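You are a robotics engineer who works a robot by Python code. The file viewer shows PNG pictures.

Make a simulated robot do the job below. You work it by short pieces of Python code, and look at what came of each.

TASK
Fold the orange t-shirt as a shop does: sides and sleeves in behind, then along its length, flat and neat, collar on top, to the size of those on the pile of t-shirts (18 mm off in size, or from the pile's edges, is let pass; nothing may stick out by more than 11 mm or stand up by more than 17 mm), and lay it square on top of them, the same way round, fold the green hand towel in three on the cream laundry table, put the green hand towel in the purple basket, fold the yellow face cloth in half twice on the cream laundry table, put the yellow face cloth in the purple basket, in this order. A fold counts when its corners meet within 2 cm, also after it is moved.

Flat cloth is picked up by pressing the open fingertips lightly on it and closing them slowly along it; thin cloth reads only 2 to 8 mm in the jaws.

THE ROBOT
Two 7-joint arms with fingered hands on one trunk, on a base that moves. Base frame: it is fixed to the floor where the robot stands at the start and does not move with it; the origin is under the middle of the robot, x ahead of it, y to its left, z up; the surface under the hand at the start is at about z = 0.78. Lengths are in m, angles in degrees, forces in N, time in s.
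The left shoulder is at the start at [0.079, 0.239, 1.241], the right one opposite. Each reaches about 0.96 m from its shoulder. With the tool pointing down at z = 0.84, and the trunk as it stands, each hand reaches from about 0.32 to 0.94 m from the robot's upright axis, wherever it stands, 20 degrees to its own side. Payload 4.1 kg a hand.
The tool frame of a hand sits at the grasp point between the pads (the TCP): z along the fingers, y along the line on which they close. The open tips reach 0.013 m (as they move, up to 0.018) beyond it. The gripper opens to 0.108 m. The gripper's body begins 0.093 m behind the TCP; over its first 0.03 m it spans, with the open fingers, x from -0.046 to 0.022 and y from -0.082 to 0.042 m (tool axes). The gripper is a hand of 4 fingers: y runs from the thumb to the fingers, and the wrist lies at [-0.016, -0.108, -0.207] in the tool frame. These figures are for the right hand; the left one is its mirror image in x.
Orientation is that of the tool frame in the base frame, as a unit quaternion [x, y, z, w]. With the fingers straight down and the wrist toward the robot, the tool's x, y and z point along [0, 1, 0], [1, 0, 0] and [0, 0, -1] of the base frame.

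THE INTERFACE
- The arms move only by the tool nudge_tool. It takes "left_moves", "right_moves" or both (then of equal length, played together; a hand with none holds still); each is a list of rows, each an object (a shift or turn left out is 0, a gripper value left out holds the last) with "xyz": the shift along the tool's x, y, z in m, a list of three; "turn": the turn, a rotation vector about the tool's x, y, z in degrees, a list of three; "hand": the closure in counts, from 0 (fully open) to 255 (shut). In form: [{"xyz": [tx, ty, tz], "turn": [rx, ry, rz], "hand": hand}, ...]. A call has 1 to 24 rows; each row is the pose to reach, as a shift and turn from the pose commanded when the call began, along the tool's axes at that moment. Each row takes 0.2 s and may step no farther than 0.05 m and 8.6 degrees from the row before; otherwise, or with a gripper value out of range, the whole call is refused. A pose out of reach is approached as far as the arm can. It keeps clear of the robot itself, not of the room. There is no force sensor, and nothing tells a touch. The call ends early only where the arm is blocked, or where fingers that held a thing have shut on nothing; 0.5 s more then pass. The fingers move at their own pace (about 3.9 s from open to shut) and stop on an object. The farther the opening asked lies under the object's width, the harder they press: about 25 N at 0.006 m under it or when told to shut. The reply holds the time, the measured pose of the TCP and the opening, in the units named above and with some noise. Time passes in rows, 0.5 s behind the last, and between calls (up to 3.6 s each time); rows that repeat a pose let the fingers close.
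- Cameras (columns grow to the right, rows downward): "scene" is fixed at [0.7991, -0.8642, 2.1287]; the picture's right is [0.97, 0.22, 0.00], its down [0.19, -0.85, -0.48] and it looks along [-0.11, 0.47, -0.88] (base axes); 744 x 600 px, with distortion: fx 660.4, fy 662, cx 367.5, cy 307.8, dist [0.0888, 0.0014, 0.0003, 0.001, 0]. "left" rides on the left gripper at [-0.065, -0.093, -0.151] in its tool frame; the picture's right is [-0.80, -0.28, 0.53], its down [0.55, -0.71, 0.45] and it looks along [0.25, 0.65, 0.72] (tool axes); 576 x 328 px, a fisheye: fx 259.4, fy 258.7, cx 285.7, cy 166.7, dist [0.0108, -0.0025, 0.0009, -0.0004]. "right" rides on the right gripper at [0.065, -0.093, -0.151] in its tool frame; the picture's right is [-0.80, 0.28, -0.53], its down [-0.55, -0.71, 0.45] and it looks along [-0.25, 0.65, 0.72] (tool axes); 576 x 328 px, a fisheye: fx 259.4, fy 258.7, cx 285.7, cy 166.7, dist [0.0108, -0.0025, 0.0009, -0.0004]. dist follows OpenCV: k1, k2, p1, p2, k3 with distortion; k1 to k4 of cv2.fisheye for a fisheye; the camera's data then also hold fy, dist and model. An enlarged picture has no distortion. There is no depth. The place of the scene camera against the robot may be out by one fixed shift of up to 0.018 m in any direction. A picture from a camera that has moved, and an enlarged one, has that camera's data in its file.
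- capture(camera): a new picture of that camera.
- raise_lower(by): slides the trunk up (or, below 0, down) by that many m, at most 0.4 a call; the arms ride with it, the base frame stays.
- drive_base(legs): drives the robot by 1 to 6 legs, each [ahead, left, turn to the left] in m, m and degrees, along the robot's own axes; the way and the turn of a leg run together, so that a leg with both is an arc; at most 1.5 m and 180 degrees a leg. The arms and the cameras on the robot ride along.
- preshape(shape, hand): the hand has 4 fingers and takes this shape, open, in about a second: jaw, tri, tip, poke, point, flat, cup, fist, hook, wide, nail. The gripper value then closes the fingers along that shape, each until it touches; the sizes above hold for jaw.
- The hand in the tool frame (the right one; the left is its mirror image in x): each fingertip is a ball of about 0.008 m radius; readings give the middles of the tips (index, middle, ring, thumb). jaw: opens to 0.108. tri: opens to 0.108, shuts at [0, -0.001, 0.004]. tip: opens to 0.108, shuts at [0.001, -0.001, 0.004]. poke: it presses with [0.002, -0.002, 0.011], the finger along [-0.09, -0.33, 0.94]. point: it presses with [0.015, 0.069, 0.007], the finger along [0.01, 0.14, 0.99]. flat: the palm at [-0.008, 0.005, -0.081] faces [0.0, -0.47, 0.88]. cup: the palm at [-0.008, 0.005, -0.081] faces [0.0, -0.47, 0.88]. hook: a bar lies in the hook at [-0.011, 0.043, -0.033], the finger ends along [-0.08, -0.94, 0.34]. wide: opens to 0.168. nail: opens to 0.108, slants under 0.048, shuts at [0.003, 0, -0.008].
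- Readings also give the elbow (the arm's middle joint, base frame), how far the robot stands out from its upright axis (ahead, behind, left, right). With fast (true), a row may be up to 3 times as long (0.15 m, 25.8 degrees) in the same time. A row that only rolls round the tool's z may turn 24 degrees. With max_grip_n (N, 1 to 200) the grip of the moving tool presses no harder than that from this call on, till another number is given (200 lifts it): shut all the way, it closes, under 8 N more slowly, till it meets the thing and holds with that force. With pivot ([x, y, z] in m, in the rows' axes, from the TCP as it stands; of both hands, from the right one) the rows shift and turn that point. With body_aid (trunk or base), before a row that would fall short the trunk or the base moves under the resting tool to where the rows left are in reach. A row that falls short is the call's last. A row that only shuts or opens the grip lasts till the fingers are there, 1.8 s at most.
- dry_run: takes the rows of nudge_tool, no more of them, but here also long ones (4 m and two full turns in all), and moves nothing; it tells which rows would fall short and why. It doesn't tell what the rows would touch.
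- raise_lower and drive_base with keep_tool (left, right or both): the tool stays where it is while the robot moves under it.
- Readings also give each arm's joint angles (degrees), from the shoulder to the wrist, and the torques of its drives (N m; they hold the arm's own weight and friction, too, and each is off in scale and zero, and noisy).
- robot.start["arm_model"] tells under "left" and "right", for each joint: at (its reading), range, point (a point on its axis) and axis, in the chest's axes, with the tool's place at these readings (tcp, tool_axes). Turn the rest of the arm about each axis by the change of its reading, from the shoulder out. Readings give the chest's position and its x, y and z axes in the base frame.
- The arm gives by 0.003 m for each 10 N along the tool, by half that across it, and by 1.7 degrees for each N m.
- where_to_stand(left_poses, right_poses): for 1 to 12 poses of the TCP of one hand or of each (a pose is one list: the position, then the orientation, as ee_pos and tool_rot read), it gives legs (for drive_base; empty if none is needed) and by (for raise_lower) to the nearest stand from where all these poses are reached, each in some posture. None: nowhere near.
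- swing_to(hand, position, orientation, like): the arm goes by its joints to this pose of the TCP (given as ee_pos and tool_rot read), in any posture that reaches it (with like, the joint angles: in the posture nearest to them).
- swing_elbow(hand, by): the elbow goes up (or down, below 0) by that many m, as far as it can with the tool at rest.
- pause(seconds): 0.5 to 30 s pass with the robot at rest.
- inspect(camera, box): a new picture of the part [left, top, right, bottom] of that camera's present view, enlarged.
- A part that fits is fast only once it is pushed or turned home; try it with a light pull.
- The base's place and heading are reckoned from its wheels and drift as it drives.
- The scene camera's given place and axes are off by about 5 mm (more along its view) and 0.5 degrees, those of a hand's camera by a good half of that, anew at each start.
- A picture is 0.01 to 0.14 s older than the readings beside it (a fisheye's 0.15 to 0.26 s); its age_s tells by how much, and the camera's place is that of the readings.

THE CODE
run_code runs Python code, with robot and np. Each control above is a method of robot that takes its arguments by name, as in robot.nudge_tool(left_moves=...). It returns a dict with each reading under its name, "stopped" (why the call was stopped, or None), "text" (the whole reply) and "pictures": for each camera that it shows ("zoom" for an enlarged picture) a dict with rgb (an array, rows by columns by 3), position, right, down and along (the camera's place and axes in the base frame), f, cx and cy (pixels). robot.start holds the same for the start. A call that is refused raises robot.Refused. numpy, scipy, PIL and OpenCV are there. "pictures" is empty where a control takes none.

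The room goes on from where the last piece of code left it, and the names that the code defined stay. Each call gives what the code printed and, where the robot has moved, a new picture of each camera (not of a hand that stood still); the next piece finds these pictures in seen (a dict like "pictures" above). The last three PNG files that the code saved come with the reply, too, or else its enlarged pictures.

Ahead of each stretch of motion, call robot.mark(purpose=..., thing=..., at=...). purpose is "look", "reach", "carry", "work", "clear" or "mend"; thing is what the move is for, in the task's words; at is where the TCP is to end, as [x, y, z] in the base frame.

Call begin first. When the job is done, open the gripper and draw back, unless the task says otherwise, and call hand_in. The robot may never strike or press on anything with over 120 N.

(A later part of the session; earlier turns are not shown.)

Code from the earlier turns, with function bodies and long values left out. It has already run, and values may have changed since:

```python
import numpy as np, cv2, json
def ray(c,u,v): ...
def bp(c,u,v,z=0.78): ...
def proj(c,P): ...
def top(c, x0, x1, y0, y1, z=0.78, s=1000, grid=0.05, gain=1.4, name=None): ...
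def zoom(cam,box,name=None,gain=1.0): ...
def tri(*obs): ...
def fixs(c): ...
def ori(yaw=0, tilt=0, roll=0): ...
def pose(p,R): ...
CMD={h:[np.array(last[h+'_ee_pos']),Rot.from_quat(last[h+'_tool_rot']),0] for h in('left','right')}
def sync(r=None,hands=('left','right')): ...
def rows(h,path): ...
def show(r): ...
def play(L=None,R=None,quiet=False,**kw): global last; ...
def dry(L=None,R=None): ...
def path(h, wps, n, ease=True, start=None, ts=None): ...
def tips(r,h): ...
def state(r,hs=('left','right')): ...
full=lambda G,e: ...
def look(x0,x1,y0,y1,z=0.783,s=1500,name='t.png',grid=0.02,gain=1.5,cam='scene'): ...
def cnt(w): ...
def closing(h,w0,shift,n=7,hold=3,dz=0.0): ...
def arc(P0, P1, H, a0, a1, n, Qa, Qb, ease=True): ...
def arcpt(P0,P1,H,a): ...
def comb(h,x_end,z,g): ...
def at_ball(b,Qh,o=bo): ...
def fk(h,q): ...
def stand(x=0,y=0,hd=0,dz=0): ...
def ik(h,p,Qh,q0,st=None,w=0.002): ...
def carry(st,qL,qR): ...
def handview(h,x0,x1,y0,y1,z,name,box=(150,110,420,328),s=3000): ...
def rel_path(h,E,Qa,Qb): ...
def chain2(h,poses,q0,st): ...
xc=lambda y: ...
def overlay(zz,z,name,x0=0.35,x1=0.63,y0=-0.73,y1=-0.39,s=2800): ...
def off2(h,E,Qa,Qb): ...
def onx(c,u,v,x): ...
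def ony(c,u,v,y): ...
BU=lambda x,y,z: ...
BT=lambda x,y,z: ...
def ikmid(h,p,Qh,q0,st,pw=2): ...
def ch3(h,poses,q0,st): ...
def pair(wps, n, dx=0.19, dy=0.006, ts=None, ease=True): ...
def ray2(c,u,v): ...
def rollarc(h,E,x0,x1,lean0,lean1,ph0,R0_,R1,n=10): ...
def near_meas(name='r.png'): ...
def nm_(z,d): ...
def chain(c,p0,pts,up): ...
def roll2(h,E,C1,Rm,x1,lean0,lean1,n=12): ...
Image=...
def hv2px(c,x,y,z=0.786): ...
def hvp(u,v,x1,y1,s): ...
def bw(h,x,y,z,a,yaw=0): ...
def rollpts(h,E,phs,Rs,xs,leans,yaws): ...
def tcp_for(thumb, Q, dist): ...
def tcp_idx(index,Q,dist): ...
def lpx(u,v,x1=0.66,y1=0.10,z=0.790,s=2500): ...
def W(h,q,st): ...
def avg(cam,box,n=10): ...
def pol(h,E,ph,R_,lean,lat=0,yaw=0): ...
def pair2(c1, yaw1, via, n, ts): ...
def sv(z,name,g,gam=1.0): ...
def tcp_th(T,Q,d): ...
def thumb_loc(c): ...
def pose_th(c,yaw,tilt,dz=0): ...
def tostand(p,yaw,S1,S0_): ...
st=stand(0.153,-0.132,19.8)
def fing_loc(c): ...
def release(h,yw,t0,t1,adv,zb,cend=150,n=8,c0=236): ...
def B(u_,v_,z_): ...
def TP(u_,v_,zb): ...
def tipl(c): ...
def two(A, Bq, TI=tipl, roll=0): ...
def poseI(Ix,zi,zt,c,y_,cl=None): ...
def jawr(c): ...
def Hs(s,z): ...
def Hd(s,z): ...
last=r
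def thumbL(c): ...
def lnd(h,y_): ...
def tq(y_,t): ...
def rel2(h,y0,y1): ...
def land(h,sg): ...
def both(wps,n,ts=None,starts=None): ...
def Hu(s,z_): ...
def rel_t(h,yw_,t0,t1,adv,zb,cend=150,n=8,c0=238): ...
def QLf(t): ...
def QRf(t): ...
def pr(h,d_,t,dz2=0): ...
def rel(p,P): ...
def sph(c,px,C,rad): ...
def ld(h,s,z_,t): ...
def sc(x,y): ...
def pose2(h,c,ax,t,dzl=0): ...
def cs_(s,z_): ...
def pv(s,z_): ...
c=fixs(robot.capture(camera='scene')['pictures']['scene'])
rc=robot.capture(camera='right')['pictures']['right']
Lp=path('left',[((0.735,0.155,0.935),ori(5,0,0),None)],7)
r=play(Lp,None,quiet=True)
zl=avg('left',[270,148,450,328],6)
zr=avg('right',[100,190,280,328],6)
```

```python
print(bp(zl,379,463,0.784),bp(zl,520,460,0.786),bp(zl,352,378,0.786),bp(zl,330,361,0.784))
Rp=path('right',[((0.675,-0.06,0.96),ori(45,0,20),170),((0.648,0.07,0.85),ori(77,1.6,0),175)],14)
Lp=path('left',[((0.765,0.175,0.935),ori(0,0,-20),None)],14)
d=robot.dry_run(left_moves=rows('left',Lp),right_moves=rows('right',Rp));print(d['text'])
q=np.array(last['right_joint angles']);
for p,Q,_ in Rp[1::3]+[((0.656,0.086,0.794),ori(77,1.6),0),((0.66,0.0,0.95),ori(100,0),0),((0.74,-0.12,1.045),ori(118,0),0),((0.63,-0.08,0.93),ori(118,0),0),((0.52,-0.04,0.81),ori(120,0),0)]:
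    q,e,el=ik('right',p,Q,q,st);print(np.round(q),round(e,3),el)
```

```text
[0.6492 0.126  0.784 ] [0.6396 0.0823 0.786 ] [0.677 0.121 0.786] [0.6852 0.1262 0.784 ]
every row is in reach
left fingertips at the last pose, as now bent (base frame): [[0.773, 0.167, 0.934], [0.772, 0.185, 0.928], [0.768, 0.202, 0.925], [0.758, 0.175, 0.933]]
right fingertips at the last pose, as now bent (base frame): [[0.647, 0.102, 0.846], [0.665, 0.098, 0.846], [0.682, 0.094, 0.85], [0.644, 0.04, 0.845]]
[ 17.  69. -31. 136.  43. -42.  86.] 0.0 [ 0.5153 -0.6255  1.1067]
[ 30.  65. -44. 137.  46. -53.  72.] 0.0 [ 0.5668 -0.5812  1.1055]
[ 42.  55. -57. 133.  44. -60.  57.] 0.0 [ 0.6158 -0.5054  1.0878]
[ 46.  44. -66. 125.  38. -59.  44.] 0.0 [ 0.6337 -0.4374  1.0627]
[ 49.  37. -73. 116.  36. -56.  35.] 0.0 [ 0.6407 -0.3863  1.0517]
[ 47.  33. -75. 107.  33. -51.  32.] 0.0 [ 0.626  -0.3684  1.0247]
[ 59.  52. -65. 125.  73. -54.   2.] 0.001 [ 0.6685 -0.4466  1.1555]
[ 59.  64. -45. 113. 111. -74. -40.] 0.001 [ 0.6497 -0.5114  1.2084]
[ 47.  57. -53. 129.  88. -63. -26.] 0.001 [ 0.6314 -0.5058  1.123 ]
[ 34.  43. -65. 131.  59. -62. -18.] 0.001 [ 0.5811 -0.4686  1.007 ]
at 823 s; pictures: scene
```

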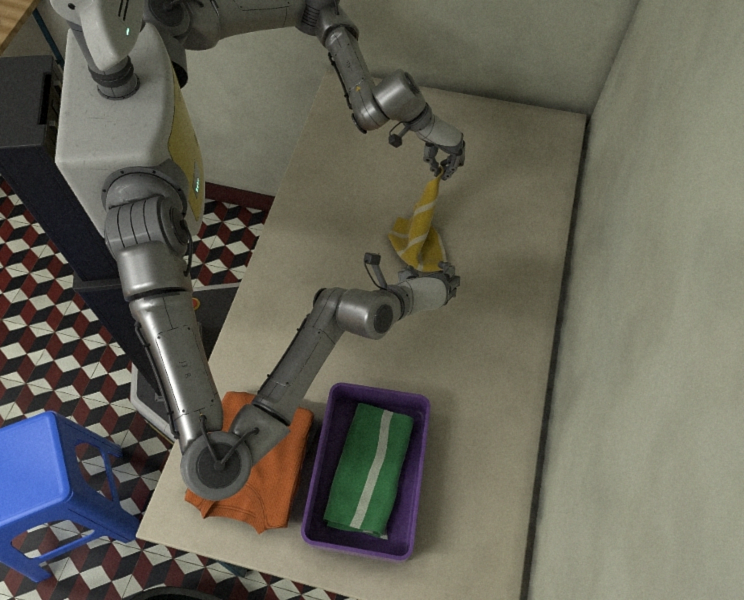

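```python
robot.mark(purpose='reach',thing='yellow face cloth',at=[0.648,0.07,0.85])
r=play(Lp,Rp,quiet=True);state(r)
zr=handview('right',0.58,0.78,-0.02,0.20,0.784,'a.png',box=(150,150,380,328))
sv(zr,'b.png',2.0)
```

```text
left z 0.9344 dz -0.6 w 0.0006 tipz [0.9257 0.9198 0.9166 0.9245] loc [ 0.0084  0.0046  0.007   0.0033  0.0019  0.0005 -0.0063  0.0024] tq [23.6, 9.21, 9.53, 1.85, -1.13, 0.92]
  right z 0.8494 dz -0.6 w 0.0346 tipz [0.8382 0.8385 0.8415 0.8379] loc [ 0.0259  0.0039  0.025   0.0036  0.0262  0.0005 -0.0245  0.0028] tq [23.25, 5.52, 11.77, 4.5, -0.64, 0.71]
at 827 s; pictures: scene, right, left, a.png, b.png
```

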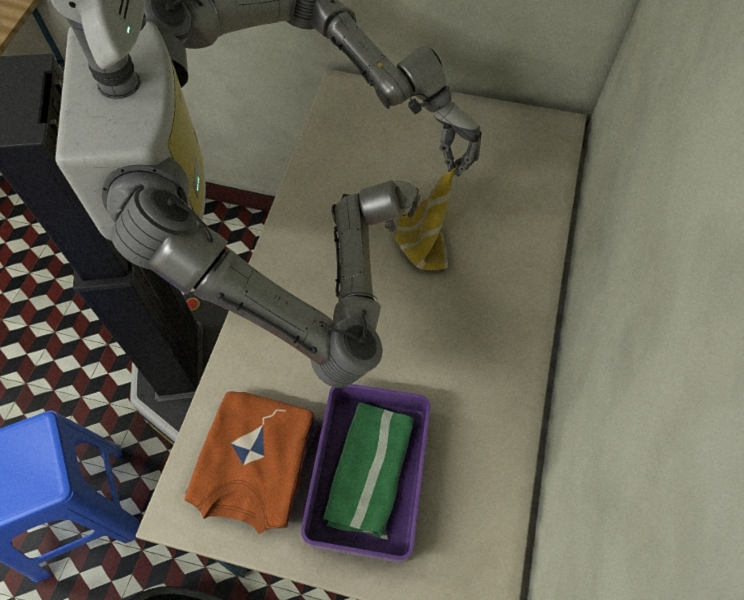

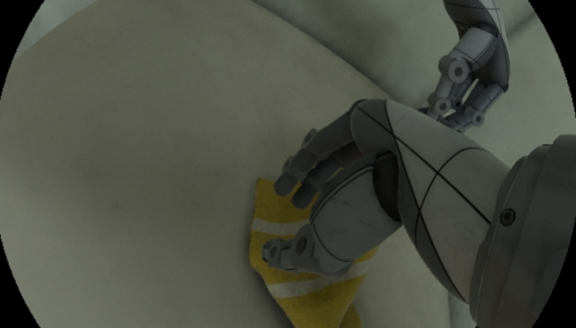

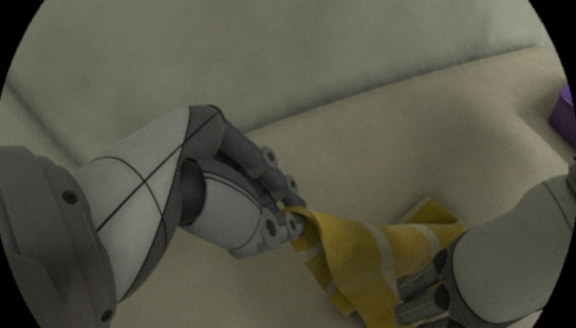

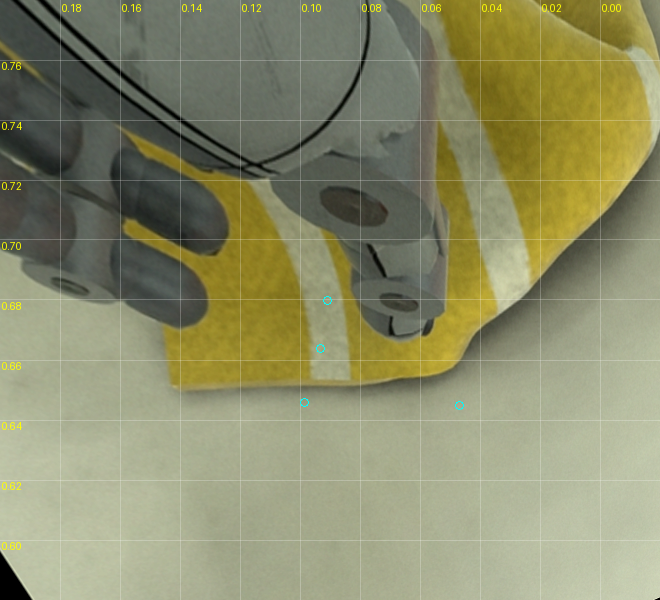

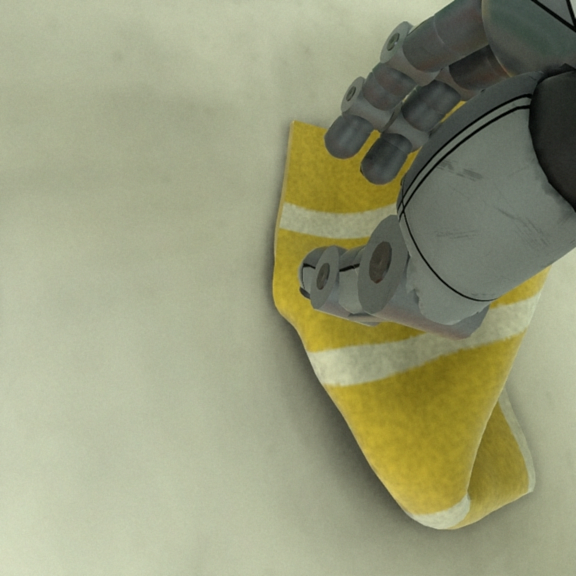

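```python
zl=avg('left',[265,178,415,328],6); sv(zl,'b.png',2.0)
I=top(zl,0.60,0.80,0.02,0.24,z=0.784,s=3000,grid=0.02,gain=2,name='a.png')
uv=proj(c,[[0.75,0.16,0.90]])[0]
zs=fixs(avg('scene',[uv[0]-60,uv[1]-45,uv[0]+50,uv[1]+60],4)); sv(zs,'c.png',1.5)
```

```text
at 827 s; pictures: b.png, a.png, c.png
```

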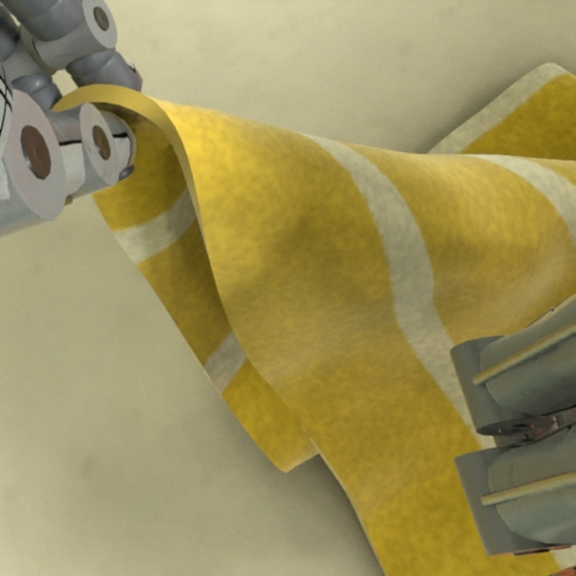

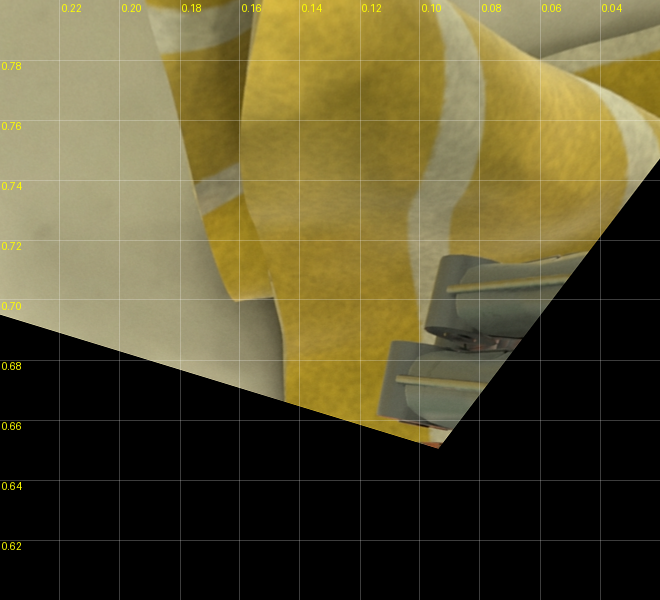

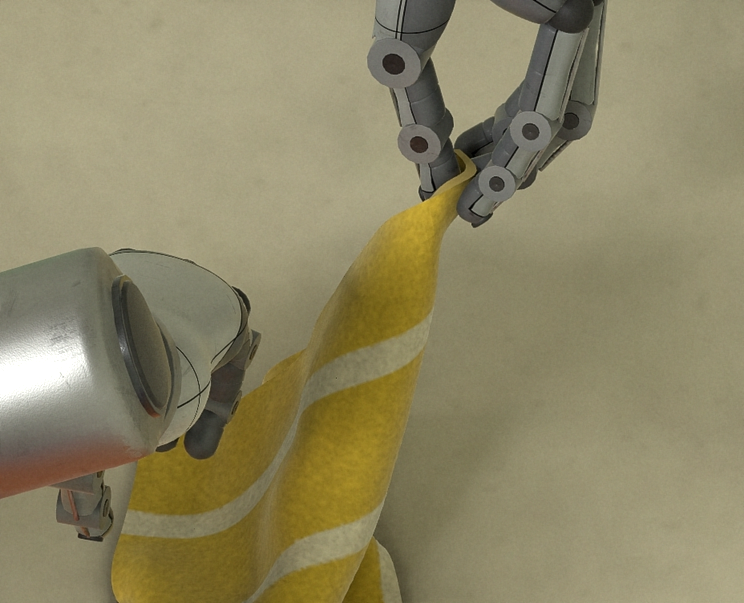

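```python
robot.mark(purpose='reach',thing='yellow face cloth',at=[0.668,0.110,0.7935])
Q=ori(92,1.6)
Rp=path('right',[((0.665,0.103,0.815),ori(89,1.6),None),((0.668,0.110,0.7935),Q,None)],6)
Rp+=[(np.array([0.668,0.110,0.7935]),Q,g) for g in (175,188,202,216,230,244,255,255,255)]
r=play(None,Rp,quiet=True,max_grip_n=14);state(r,('right',))
zr=avg('right',[220,150,360,290],4); sv(zr,'b.png',2.0)
zl=avg('left',[265,178,415,328],4); sv(zl,'a.png',2.0)
```

```text
right z 0.7947 dz 1.2 w 0.0099 tipz [0.7833 0.7846 0.7873 0.7866] loc [ 0.0123  0.0037  0.0099  0.0024  0.0088 -0.0002 -0.0045  0.    ] tq [24.19, 5.69, 9.92, 2.75, -0.23, -0.01]
at 831 s; pictures: scene, right, b.png, a.png
```

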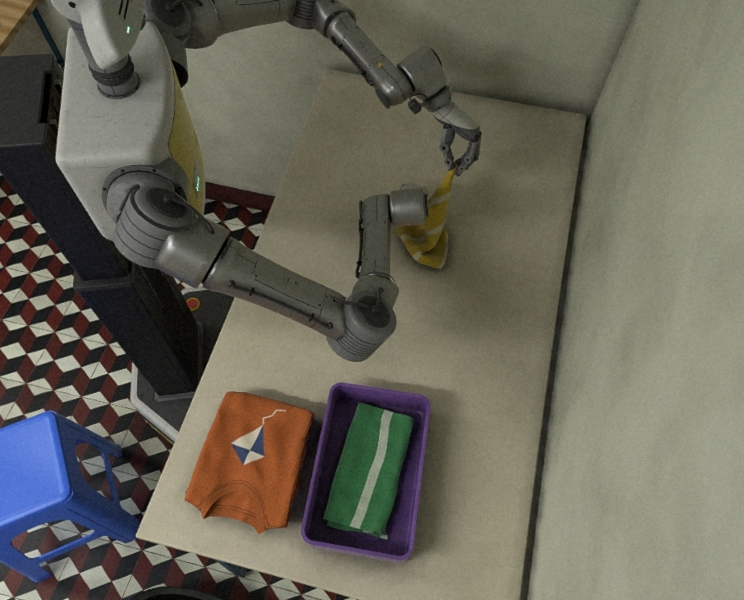

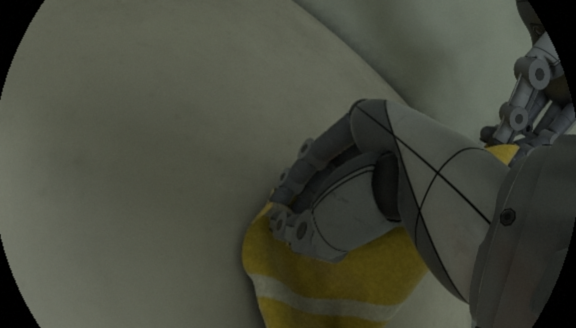

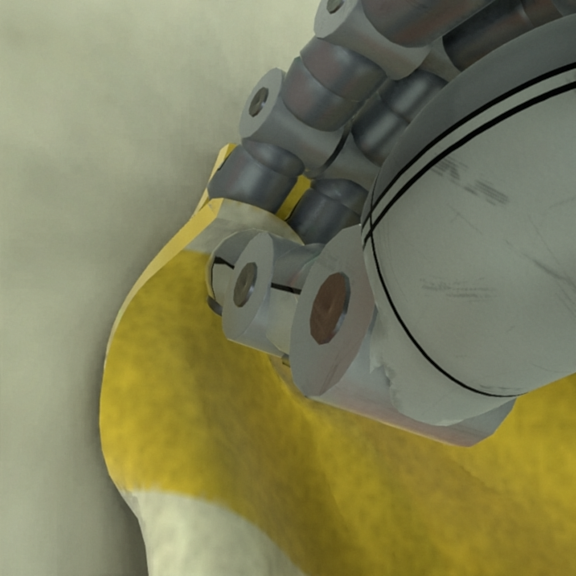

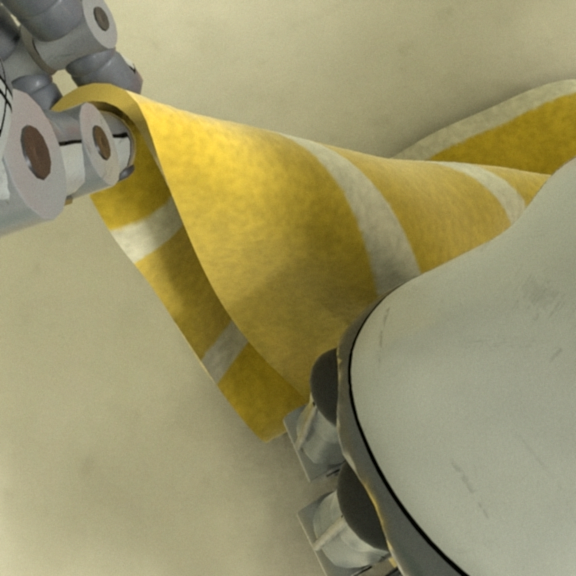

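```python
ts=[0.3,0.65,1.0]
Rp=path('right',[((0.665,0.075,0.885),ori(102,0),None),((0.725,-0.02,0.995),ori(127,0),None),((0.803,-0.099,1.05),ori(150,0),None)],18,ts=ts)
Lp=path('left',[((0.785,0.18,0.985),ori(-8,0,-18),None),((0.825,0.145,1.035),ori(-15,0,-12),None),((0.857,0.099,1.05),ori(-15,0,-8),None)],18,ts=ts)
print([round(float(np.linalg.norm(a[0]-b[0])),3) for a,b in zip(Lp,Rp)])
d=robot.dry_run(left_moves=rows('left',Lp),right_moves=rows('right',Rp));print(d['text'])
q=np.array(last['right_joint angles']);
for p,Q,_ in Rp[2::3]+[((0.72,-0.078,0.968),ori(153,0),0),((0.65,-0.06,0.908),ori(155,-5),0),((0.553,-0.032,0.81),ori(160,-5),0)]:
    q,e,el=ik('right',p,Q,q,st);print(np.round(q),round(e,3),el)
```

```text
[0.183, 0.182, 0.182, 0.183, 0.185, 0.188, 0.191, 0.192, 0.193, 0.195, 0.197, 0.199, 0.201, 0.202, 0.203, 0.204, 0.205, 0.205]
every row is in reach
left fingertips at the last pose, as now bent (base frame): [[0.861, 0.089, 1.047], [0.866, 0.108, 1.046], [0.865, 0.126, 1.046], [0.85, 0.101, 1.048]]
right fingertips at the last pose, as now bent (base frame): [[0.789, -0.099, 1.045], [0.8, -0.084, 1.046], [0.809, -0.07, 1.049], [0.807, -0.102, 1.049]]
[ 61.  35. -81. 105.  59. -42.   9.] 0.0 [ 0.6711 -0.3448  1.1028]
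[ 66.  41. -79. 111.  70. -44.   2.] 0.0 [ 0.6853 -0.3652  1.1496]
[ 68.  48. -69. 111.  96. -55. -27.] 0.001 [ 0.6882 -0.4026  1.1903]
[ 70.  52. -60. 103. 113. -71. -51.] 0.001 [ 0.6867 -0.4222  1.2141]
[ 72.  52. -56.  92. 120. -85. -68.] 0.001 [ 0.6888 -0.4188  1.2289]
[ 74.  51. -56.  84. 122. -95. -79.] 0.0 [ 0.692  -0.4075  1.2366]
[ 66.  51. -59. 101. 117. -84. -74.] 0.0 [ 0.6825 -0.4254  1.1895]
[ 61.  48. -64. 114. 104. -76. -64.] 0.001 [ 0.6763 -0.4201  1.1543]
[ 54.  39. -74. 118.  88. -70. -58.] 0.0 [ 0.6552 -0.3872  1.0786]
at 831 s; pictures: scene
```

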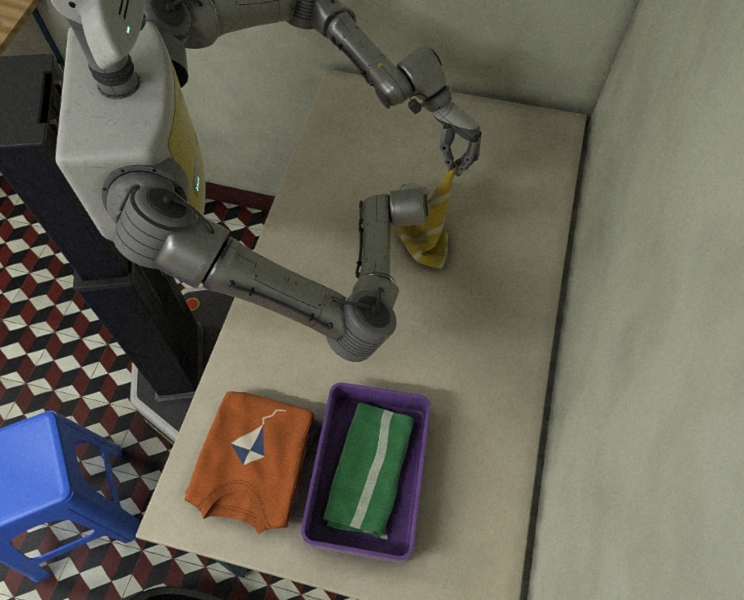

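```python
robot.mark(purpose='mend',thing='yellow face cloth',at=[0.83,0.0,1.05])
r=play(Lp,Rp,quiet=True);state(r)
uv=proj(c,[[0.83,0.0,0.93]])[0]
zs=fixs(avg('scene',[uv[0]-80,uv[1]-90,uv[0]+80,uv[1]+70],1)); sv(zs,'c.png',1.5)
zl=avg('left',[250,110,500,328],1); sv(zl,'a.png',2.0)
```

```text
left z 1.0498 dz -0.2 w 0.0006 tipz [1.0388 1.0378 1.0374 1.0395] loc [ 0.0084  0.0046  0.0056  0.0027  0.0019  0.0005 -0.0063  0.0024] tq [27.4, 7.84, 9.66, -0.15, -1.04, 0.84]
  right z 1.0495 dz -0.5 w 0.0022 tipz [1.0363 1.0379 1.0406 1.0407] loc [ 0.011   0.0052  0.0078  0.0036  0.0039  0.0008 -0.004   0.0008] tq [30.07, 9.72, 12.71, 0.0, 0.26, -0.06]
at 836 s; pictures: scene, right, left, c.png, a.png
```

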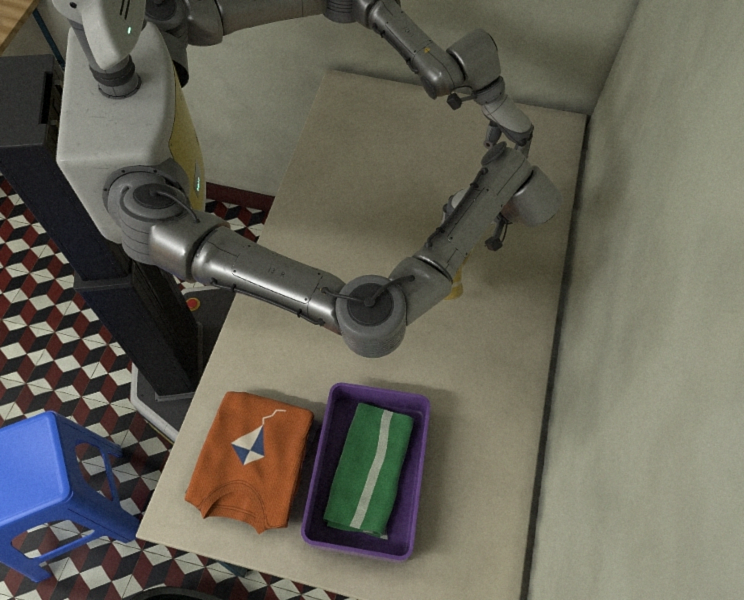

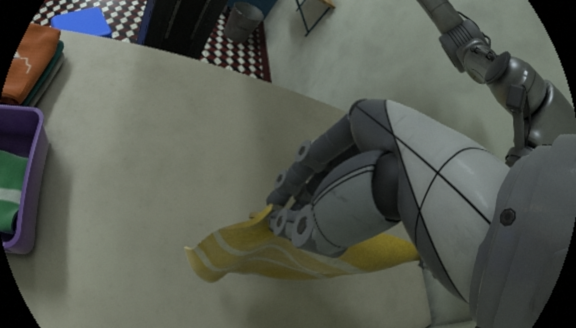

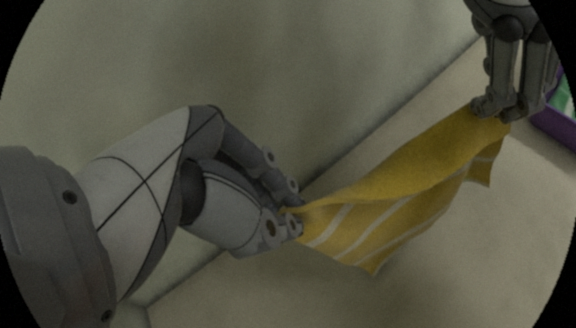

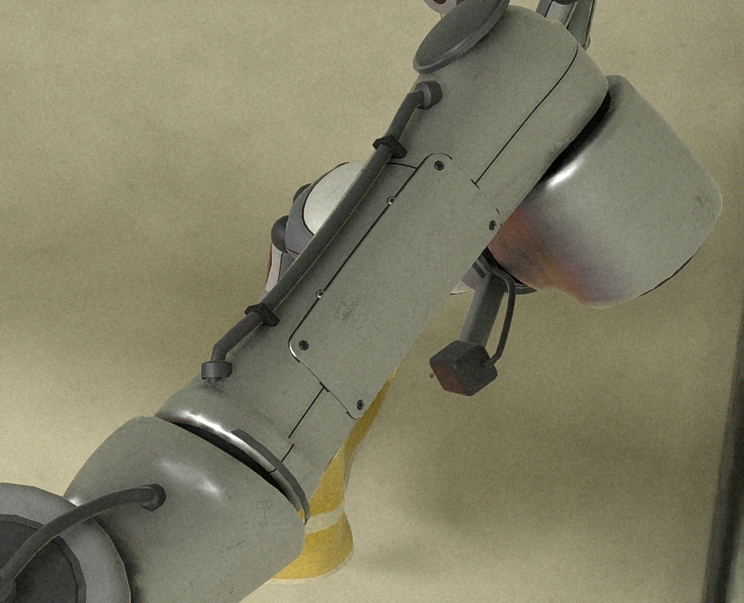

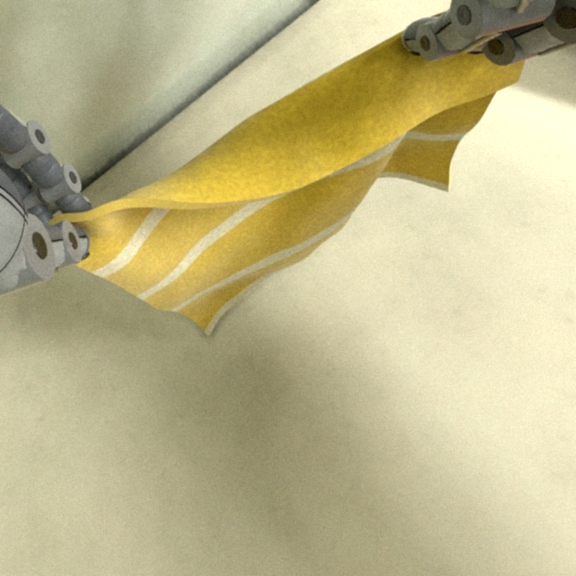

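```python
ud=np.array([np.cos(np.radians(165)),np.sin(np.radians(165)),0])
L0=CMD['left'][0].copy();R0_=CMD['right'][0].copy()
def at(p,s,z): q=p+s*ud;q[2]=z;return q
sz=[(0.02,1.015),(0.08,0.968),(0.15,0.908),(0.215,0.848),(0.275,0.803)]
ts=[0.12,0.32,0.56,0.79,1.0]
Lp=path('left',[(at(L0,s*1.04,z+dz),ori(-15,t,-8),None) for (s,z),t,dz in zip(sz,(0,5,12,20,25),(0.01,0.012,0.012,0.008,0.0))],17,ts=ts)
Rp=path('right',[(at(R0_,s,z-dz),ori(y,0),None) for (s,z),y,dz in zip(sz,(151,153,156,159,161),(0.005,0.008,0.008,0.006,0.004))],17,ts=ts)
d=robot.dry_run(left_moves=rows('left',Lp),right_moves=rows('right',Rp));print(d['text'])
print([round(float(np.linalg.norm(a[0]-b[0])),3) for a,b in zip(Lp,Rp)])
if 'every row' in d['text']:
    robot.mark(purpose='mend',thing='yellow face cloth',at=[float(a) for a in Rp[-1][0]])
    r=play(Lp,Rp,quiet=True);state(r)
    zl=avg('left',[200,60,500,328],3); sv(zl,'a.png',2.0)
    zr=avg('right',[170,130,400,328],3); sv(zr,'b.png',2.0)
```

```text
every row is in reach
left fingertips at the last pose, as now bent (base frame): [[0.587, 0.162, 0.804], [0.59, 0.182, 0.801], [0.589, 0.2, 0.799], [0.576, 0.174, 0.798]]
right fingertips at the last pose, as now bent (base frame): [[0.524, -0.033, 0.793], [0.534, -0.015, 0.794], [0.543, 0.001, 0.798], [0.541, -0.03, 0.797]]
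[0.205, 0.206, 0.206, 0.206, 0.206, 0.206, 0.206, 0.206, 0.206, 0.206, 0.206, 0.206, 0.206, 0.206, 0.206, 0.206, 0.206]
  left z 0.8021 dz -0.9 w 0.0006 tipz [0.7949 0.7931 0.7906 0.7902] loc [ 0.0084  0.0046  0.0067  0.0027  0.0019  0.0005 -0.0055  0.0021] tq [10.41, 10.49, 5.73, 6.56, -0.92, 0.87]
  right z 0.7978 dz -1.2 w 0.0022 tipz [0.7846 0.7862 0.789  0.789 ] loc [ 0.011   0.0052  0.0078  0.0036  0.0039  0.0008 -0.004   0.0008] tq [23.44, 6.34, 11.05, 3.47, 0.12, 0.13]
at 842 s; pictures: scene, right, left, a.png, b.png
```

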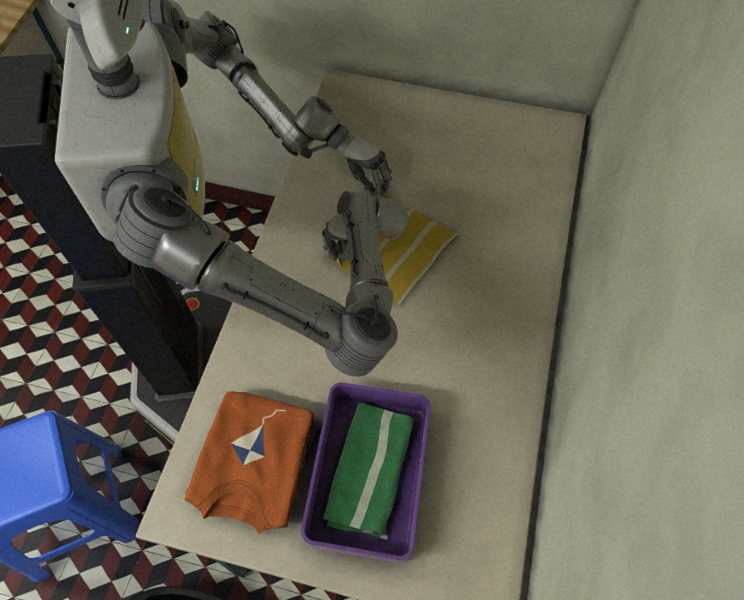

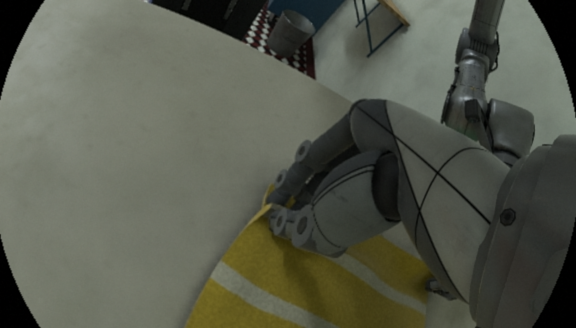

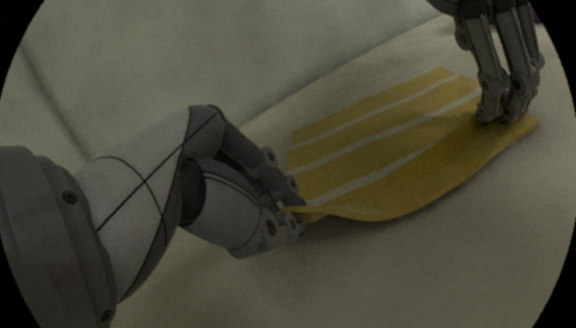

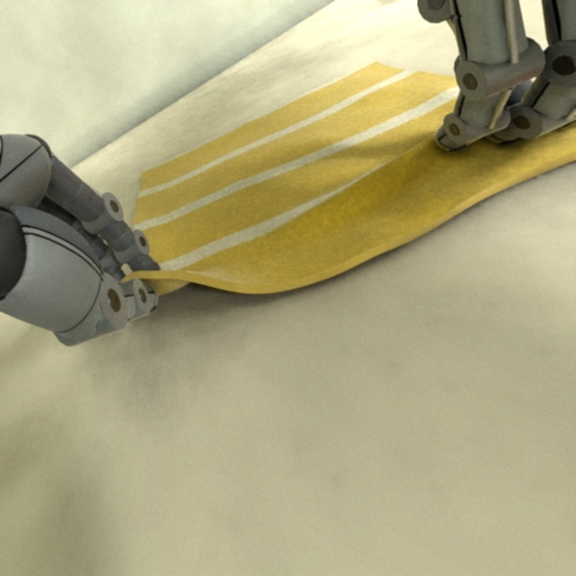

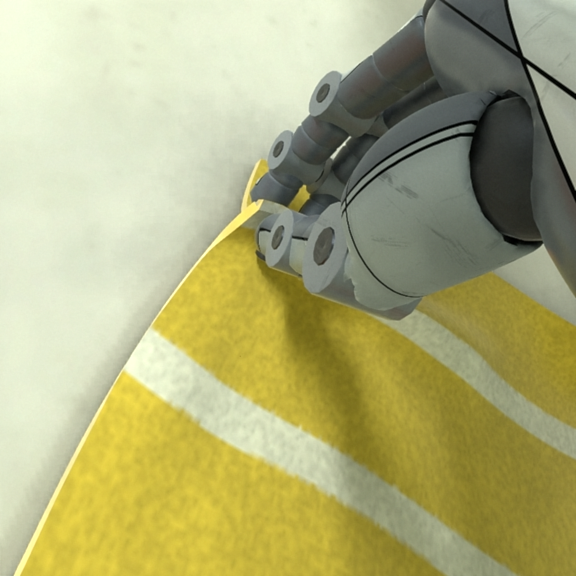

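```python
zz=look(0.28,0.88,-0.25,0.30,z=0.783,s=1300,name='a.png',gain=1.5,grid=0.05)
cs=fixs(robot.capture(camera='scene')['pictures']['scene'])
I=top(cs,-0.9,0.5,-1.0,0.7,z=0.0,s=450,grid=0.1,gain=1.4,name='b.png')
print(bp(cs,459,236,0.784),bp(cs,400,304,0.784))
rc=robot.capture(camera='right')['pictures']['right'];z3=avg('right',[100,0,420,130],3);sv(z3,'c.png',1.8)
```

```text
[0.8055 0.1    0.784 ] [ 0.702 -0.12   0.784]
at 842 s; pictures: a.png, b.png, c.png
```

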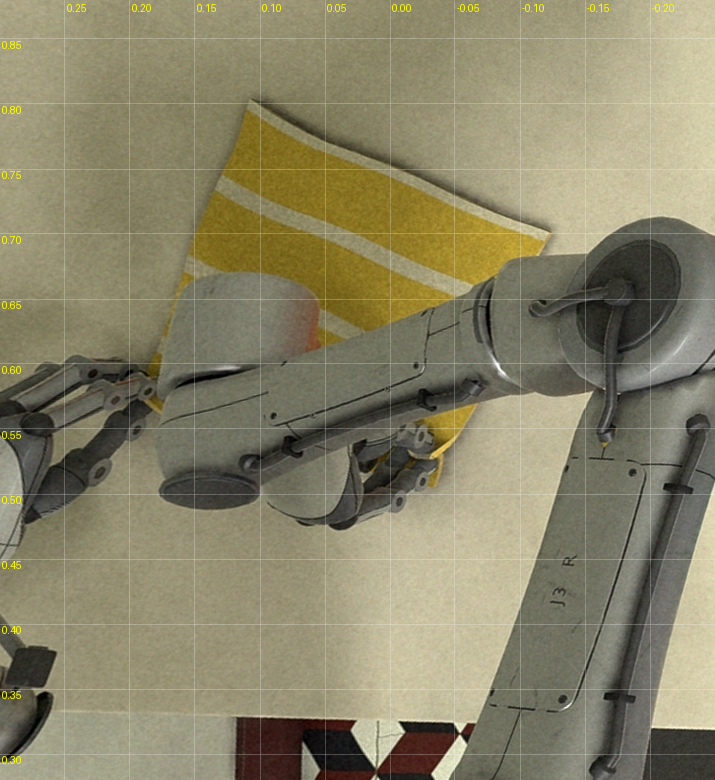

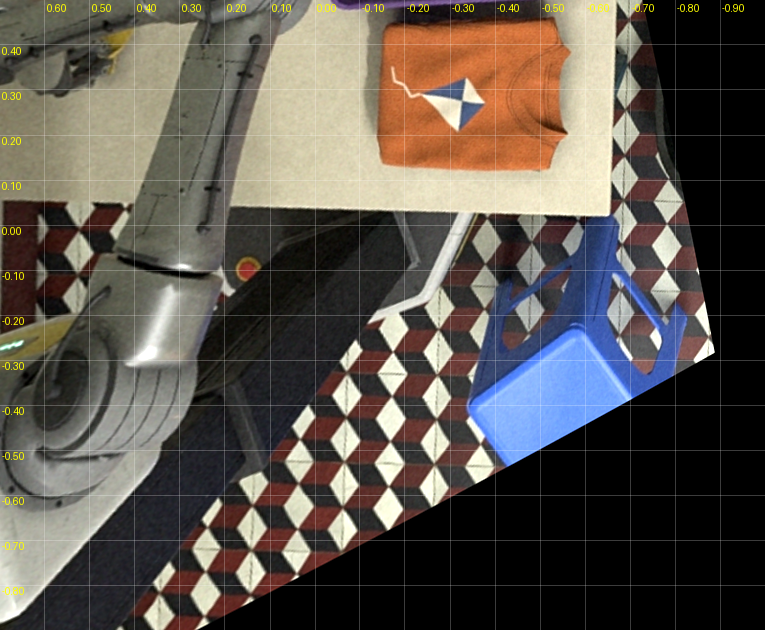

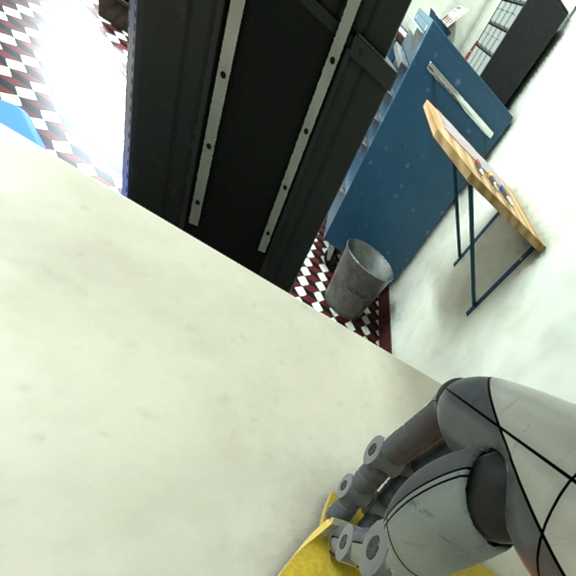

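```python
Rr=rel_t('right',161,0,1.6,0.0,0.789,cend=166,n=6,c0=246)
pL=CMD['left'][0].copy()
Lr=path('left',[(pL+np.array([-0.012,0.004,0.012]),ori(-16,18,-6),166)],6,ease=False)
robot.mark(purpose='clear',thing='yellow face cloth',at=[float(a) for a in Rr[-1][0]])
r=play(Lr,Rr,quiet=True)
robot.mark(purpose='reach',thing='yellow face cloth',at=[0.599,-0.040,0.835])
Rp=path('right',[(CMD['right'][0]+np.array([0.004,0,0.03]),ori(160,1.6),None),((0.599,-0.040,0.835),ori(156,1.6),None)],8)
Lp=path('left',[(CMD['left'][0]+np.array([0.004,0,0.03]),ori(-18,13,-4),None),((0.674,0.128,0.835),ori(-24,1.8),None)],8)
r=play(Lp,Rp,quiet=True);state(r)
zl=handview('left',0.50,0.84,-0.10,0.26,0.784,'a.png',box=(120,100,470,328),s=2000)
zr=handview('right',0.46,0.80,-0.16,0.20,0.784,'b.png',box=(110,100,460,328),s=2000)
zz=look(0.45,0.85,-0.18,0.28,z=0.784,s=1600,name='c.png',gain=1.5,grid=0.02)
```

```text
left z 0.834 dz -1.0 w 0.0336 tipz [0.822  0.8235 0.8264 0.8222] loc [ 0.0255  0.0049  0.0262  0.0034  0.0263  0.0005 -0.0262  0.0029] tq [19.59, 7.67, 8.3, 3.13, -1.23, 0.8]
  right z 0.834 dz -1.0 w 0.0358 tipz [0.8223 0.8224 0.8276 0.822 ] loc [ 0.0261  0.0044  0.0274  0.0043  0.0277 -0.0009 -0.0287  0.0033] tq [25.28, 6.94, 11.83, 2.22, 0.21, 0.09]
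at 847 s; pictures: scene, right, left, a.png, b.png, c.png
```

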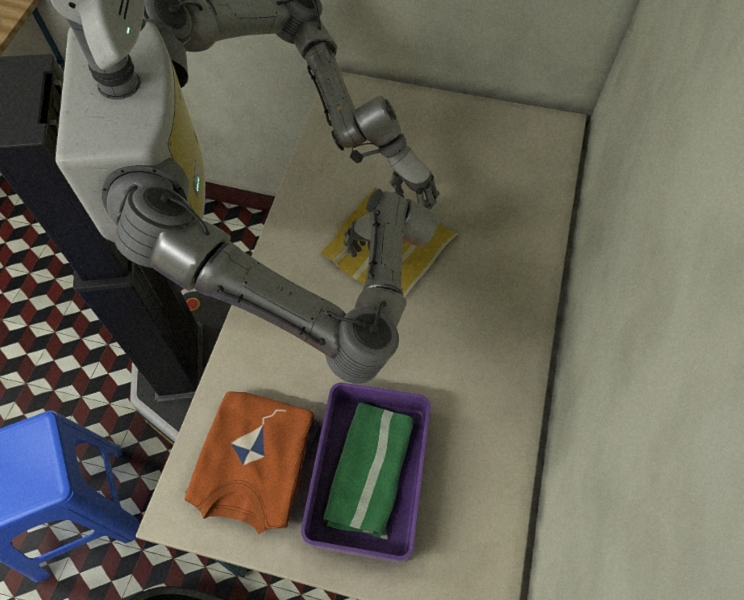

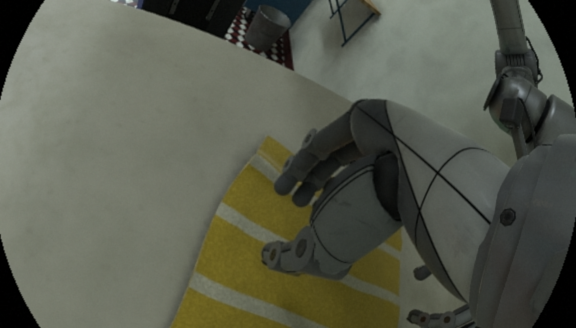

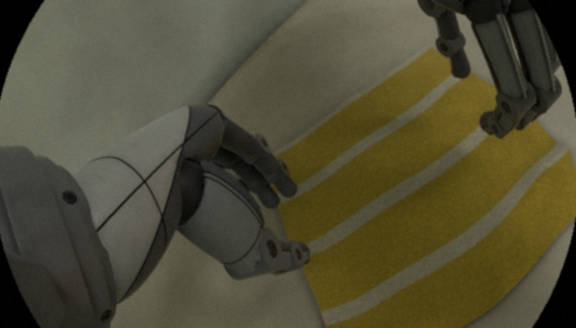

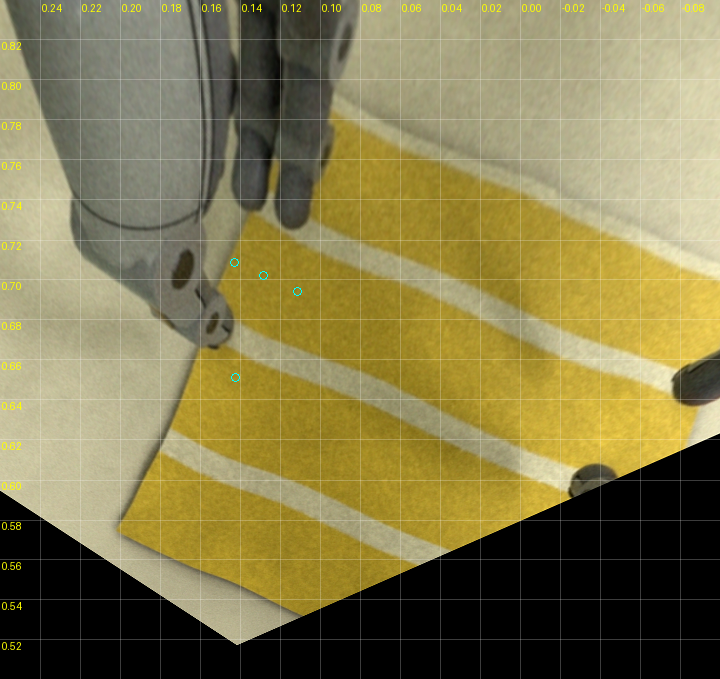

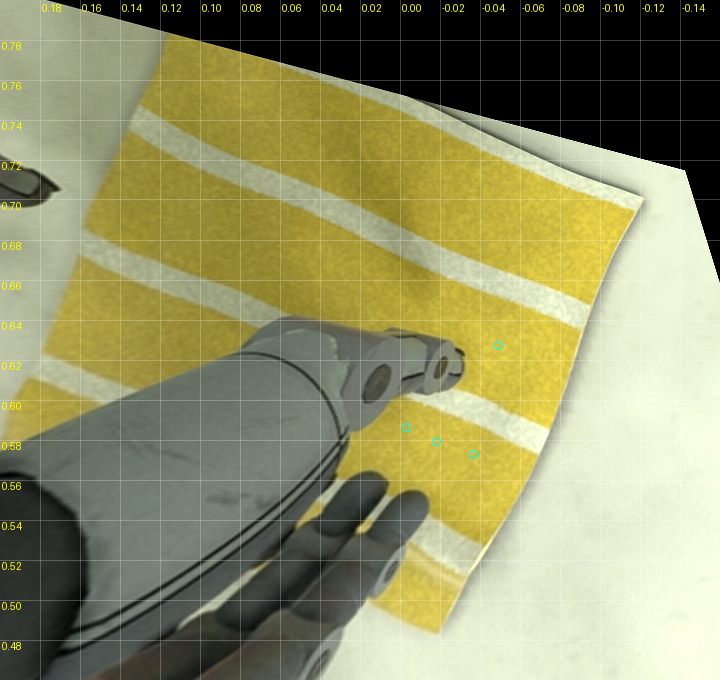

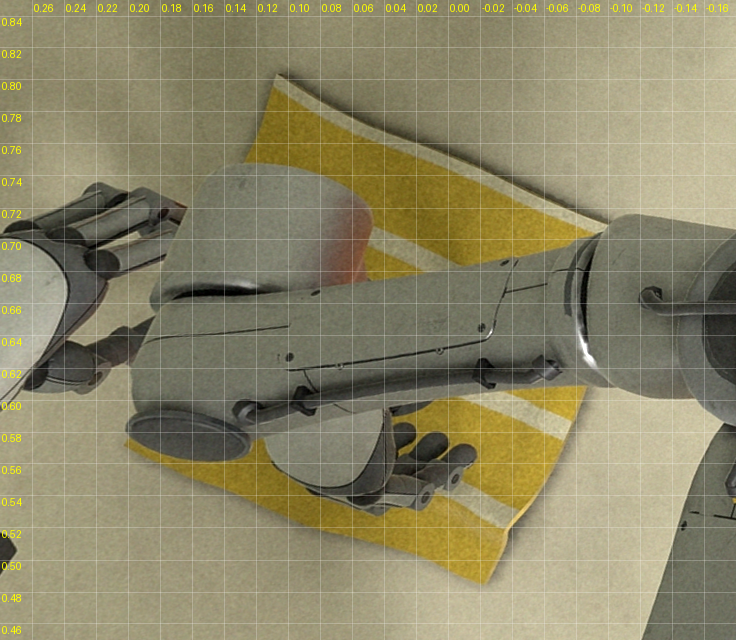

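```python
pl=np.array([0.6713,0.1285,0.7935]);pr=np.array([0.596,-0.039,0.7935]);QL=ori(-24,1.8);QR=ori(156,1.6)
robot.mark(purpose='reach',thing='yellow face cloth',at=[float(a) for a in pr])
cl=[166,180,194,208,222,236,250,255,255,255]
Lp=path('left',[(pl,QL,None)],5)+[(pl,QL,g) for g in cl]
Rp=path('right',[(pr,QR,None)],5)+[(pr,QR,g) for g in cl]
r=play(Lp,Rp,quiet=True,max_grip_n=14);state(r)
zl=avg('left',[230,130,480,328],3); sv(zl,'a.png',2.0)
zr=avg('right',[190,140,380,328],3); sv(zr,'b.png',2.0)
```

```text
left z 0.7944 dz 0.9 w 0.0138 tipz [0.7834 0.7836 0.7864 0.7864] loc [ 0.0122  0.0035  0.0156  0.0034  0.0113  0.0004 -0.0059 -0.0002] tq [17.49, 7.94, 6.45, 2.89, -0.71, 0.26]
  right z 0.7946 dz 1.1 w 0.0125 tipz [0.7825 0.784  0.7857 0.7858] loc [ 0.0129  0.0045  0.0146  0.003   0.0101  0.0012 -0.0057  0.0006] tq [23.11, 7.18, 9.46, 1.76, -0.18, -0.14]
at 851 s; pictures: scene, right, left, a.png, b.png
```

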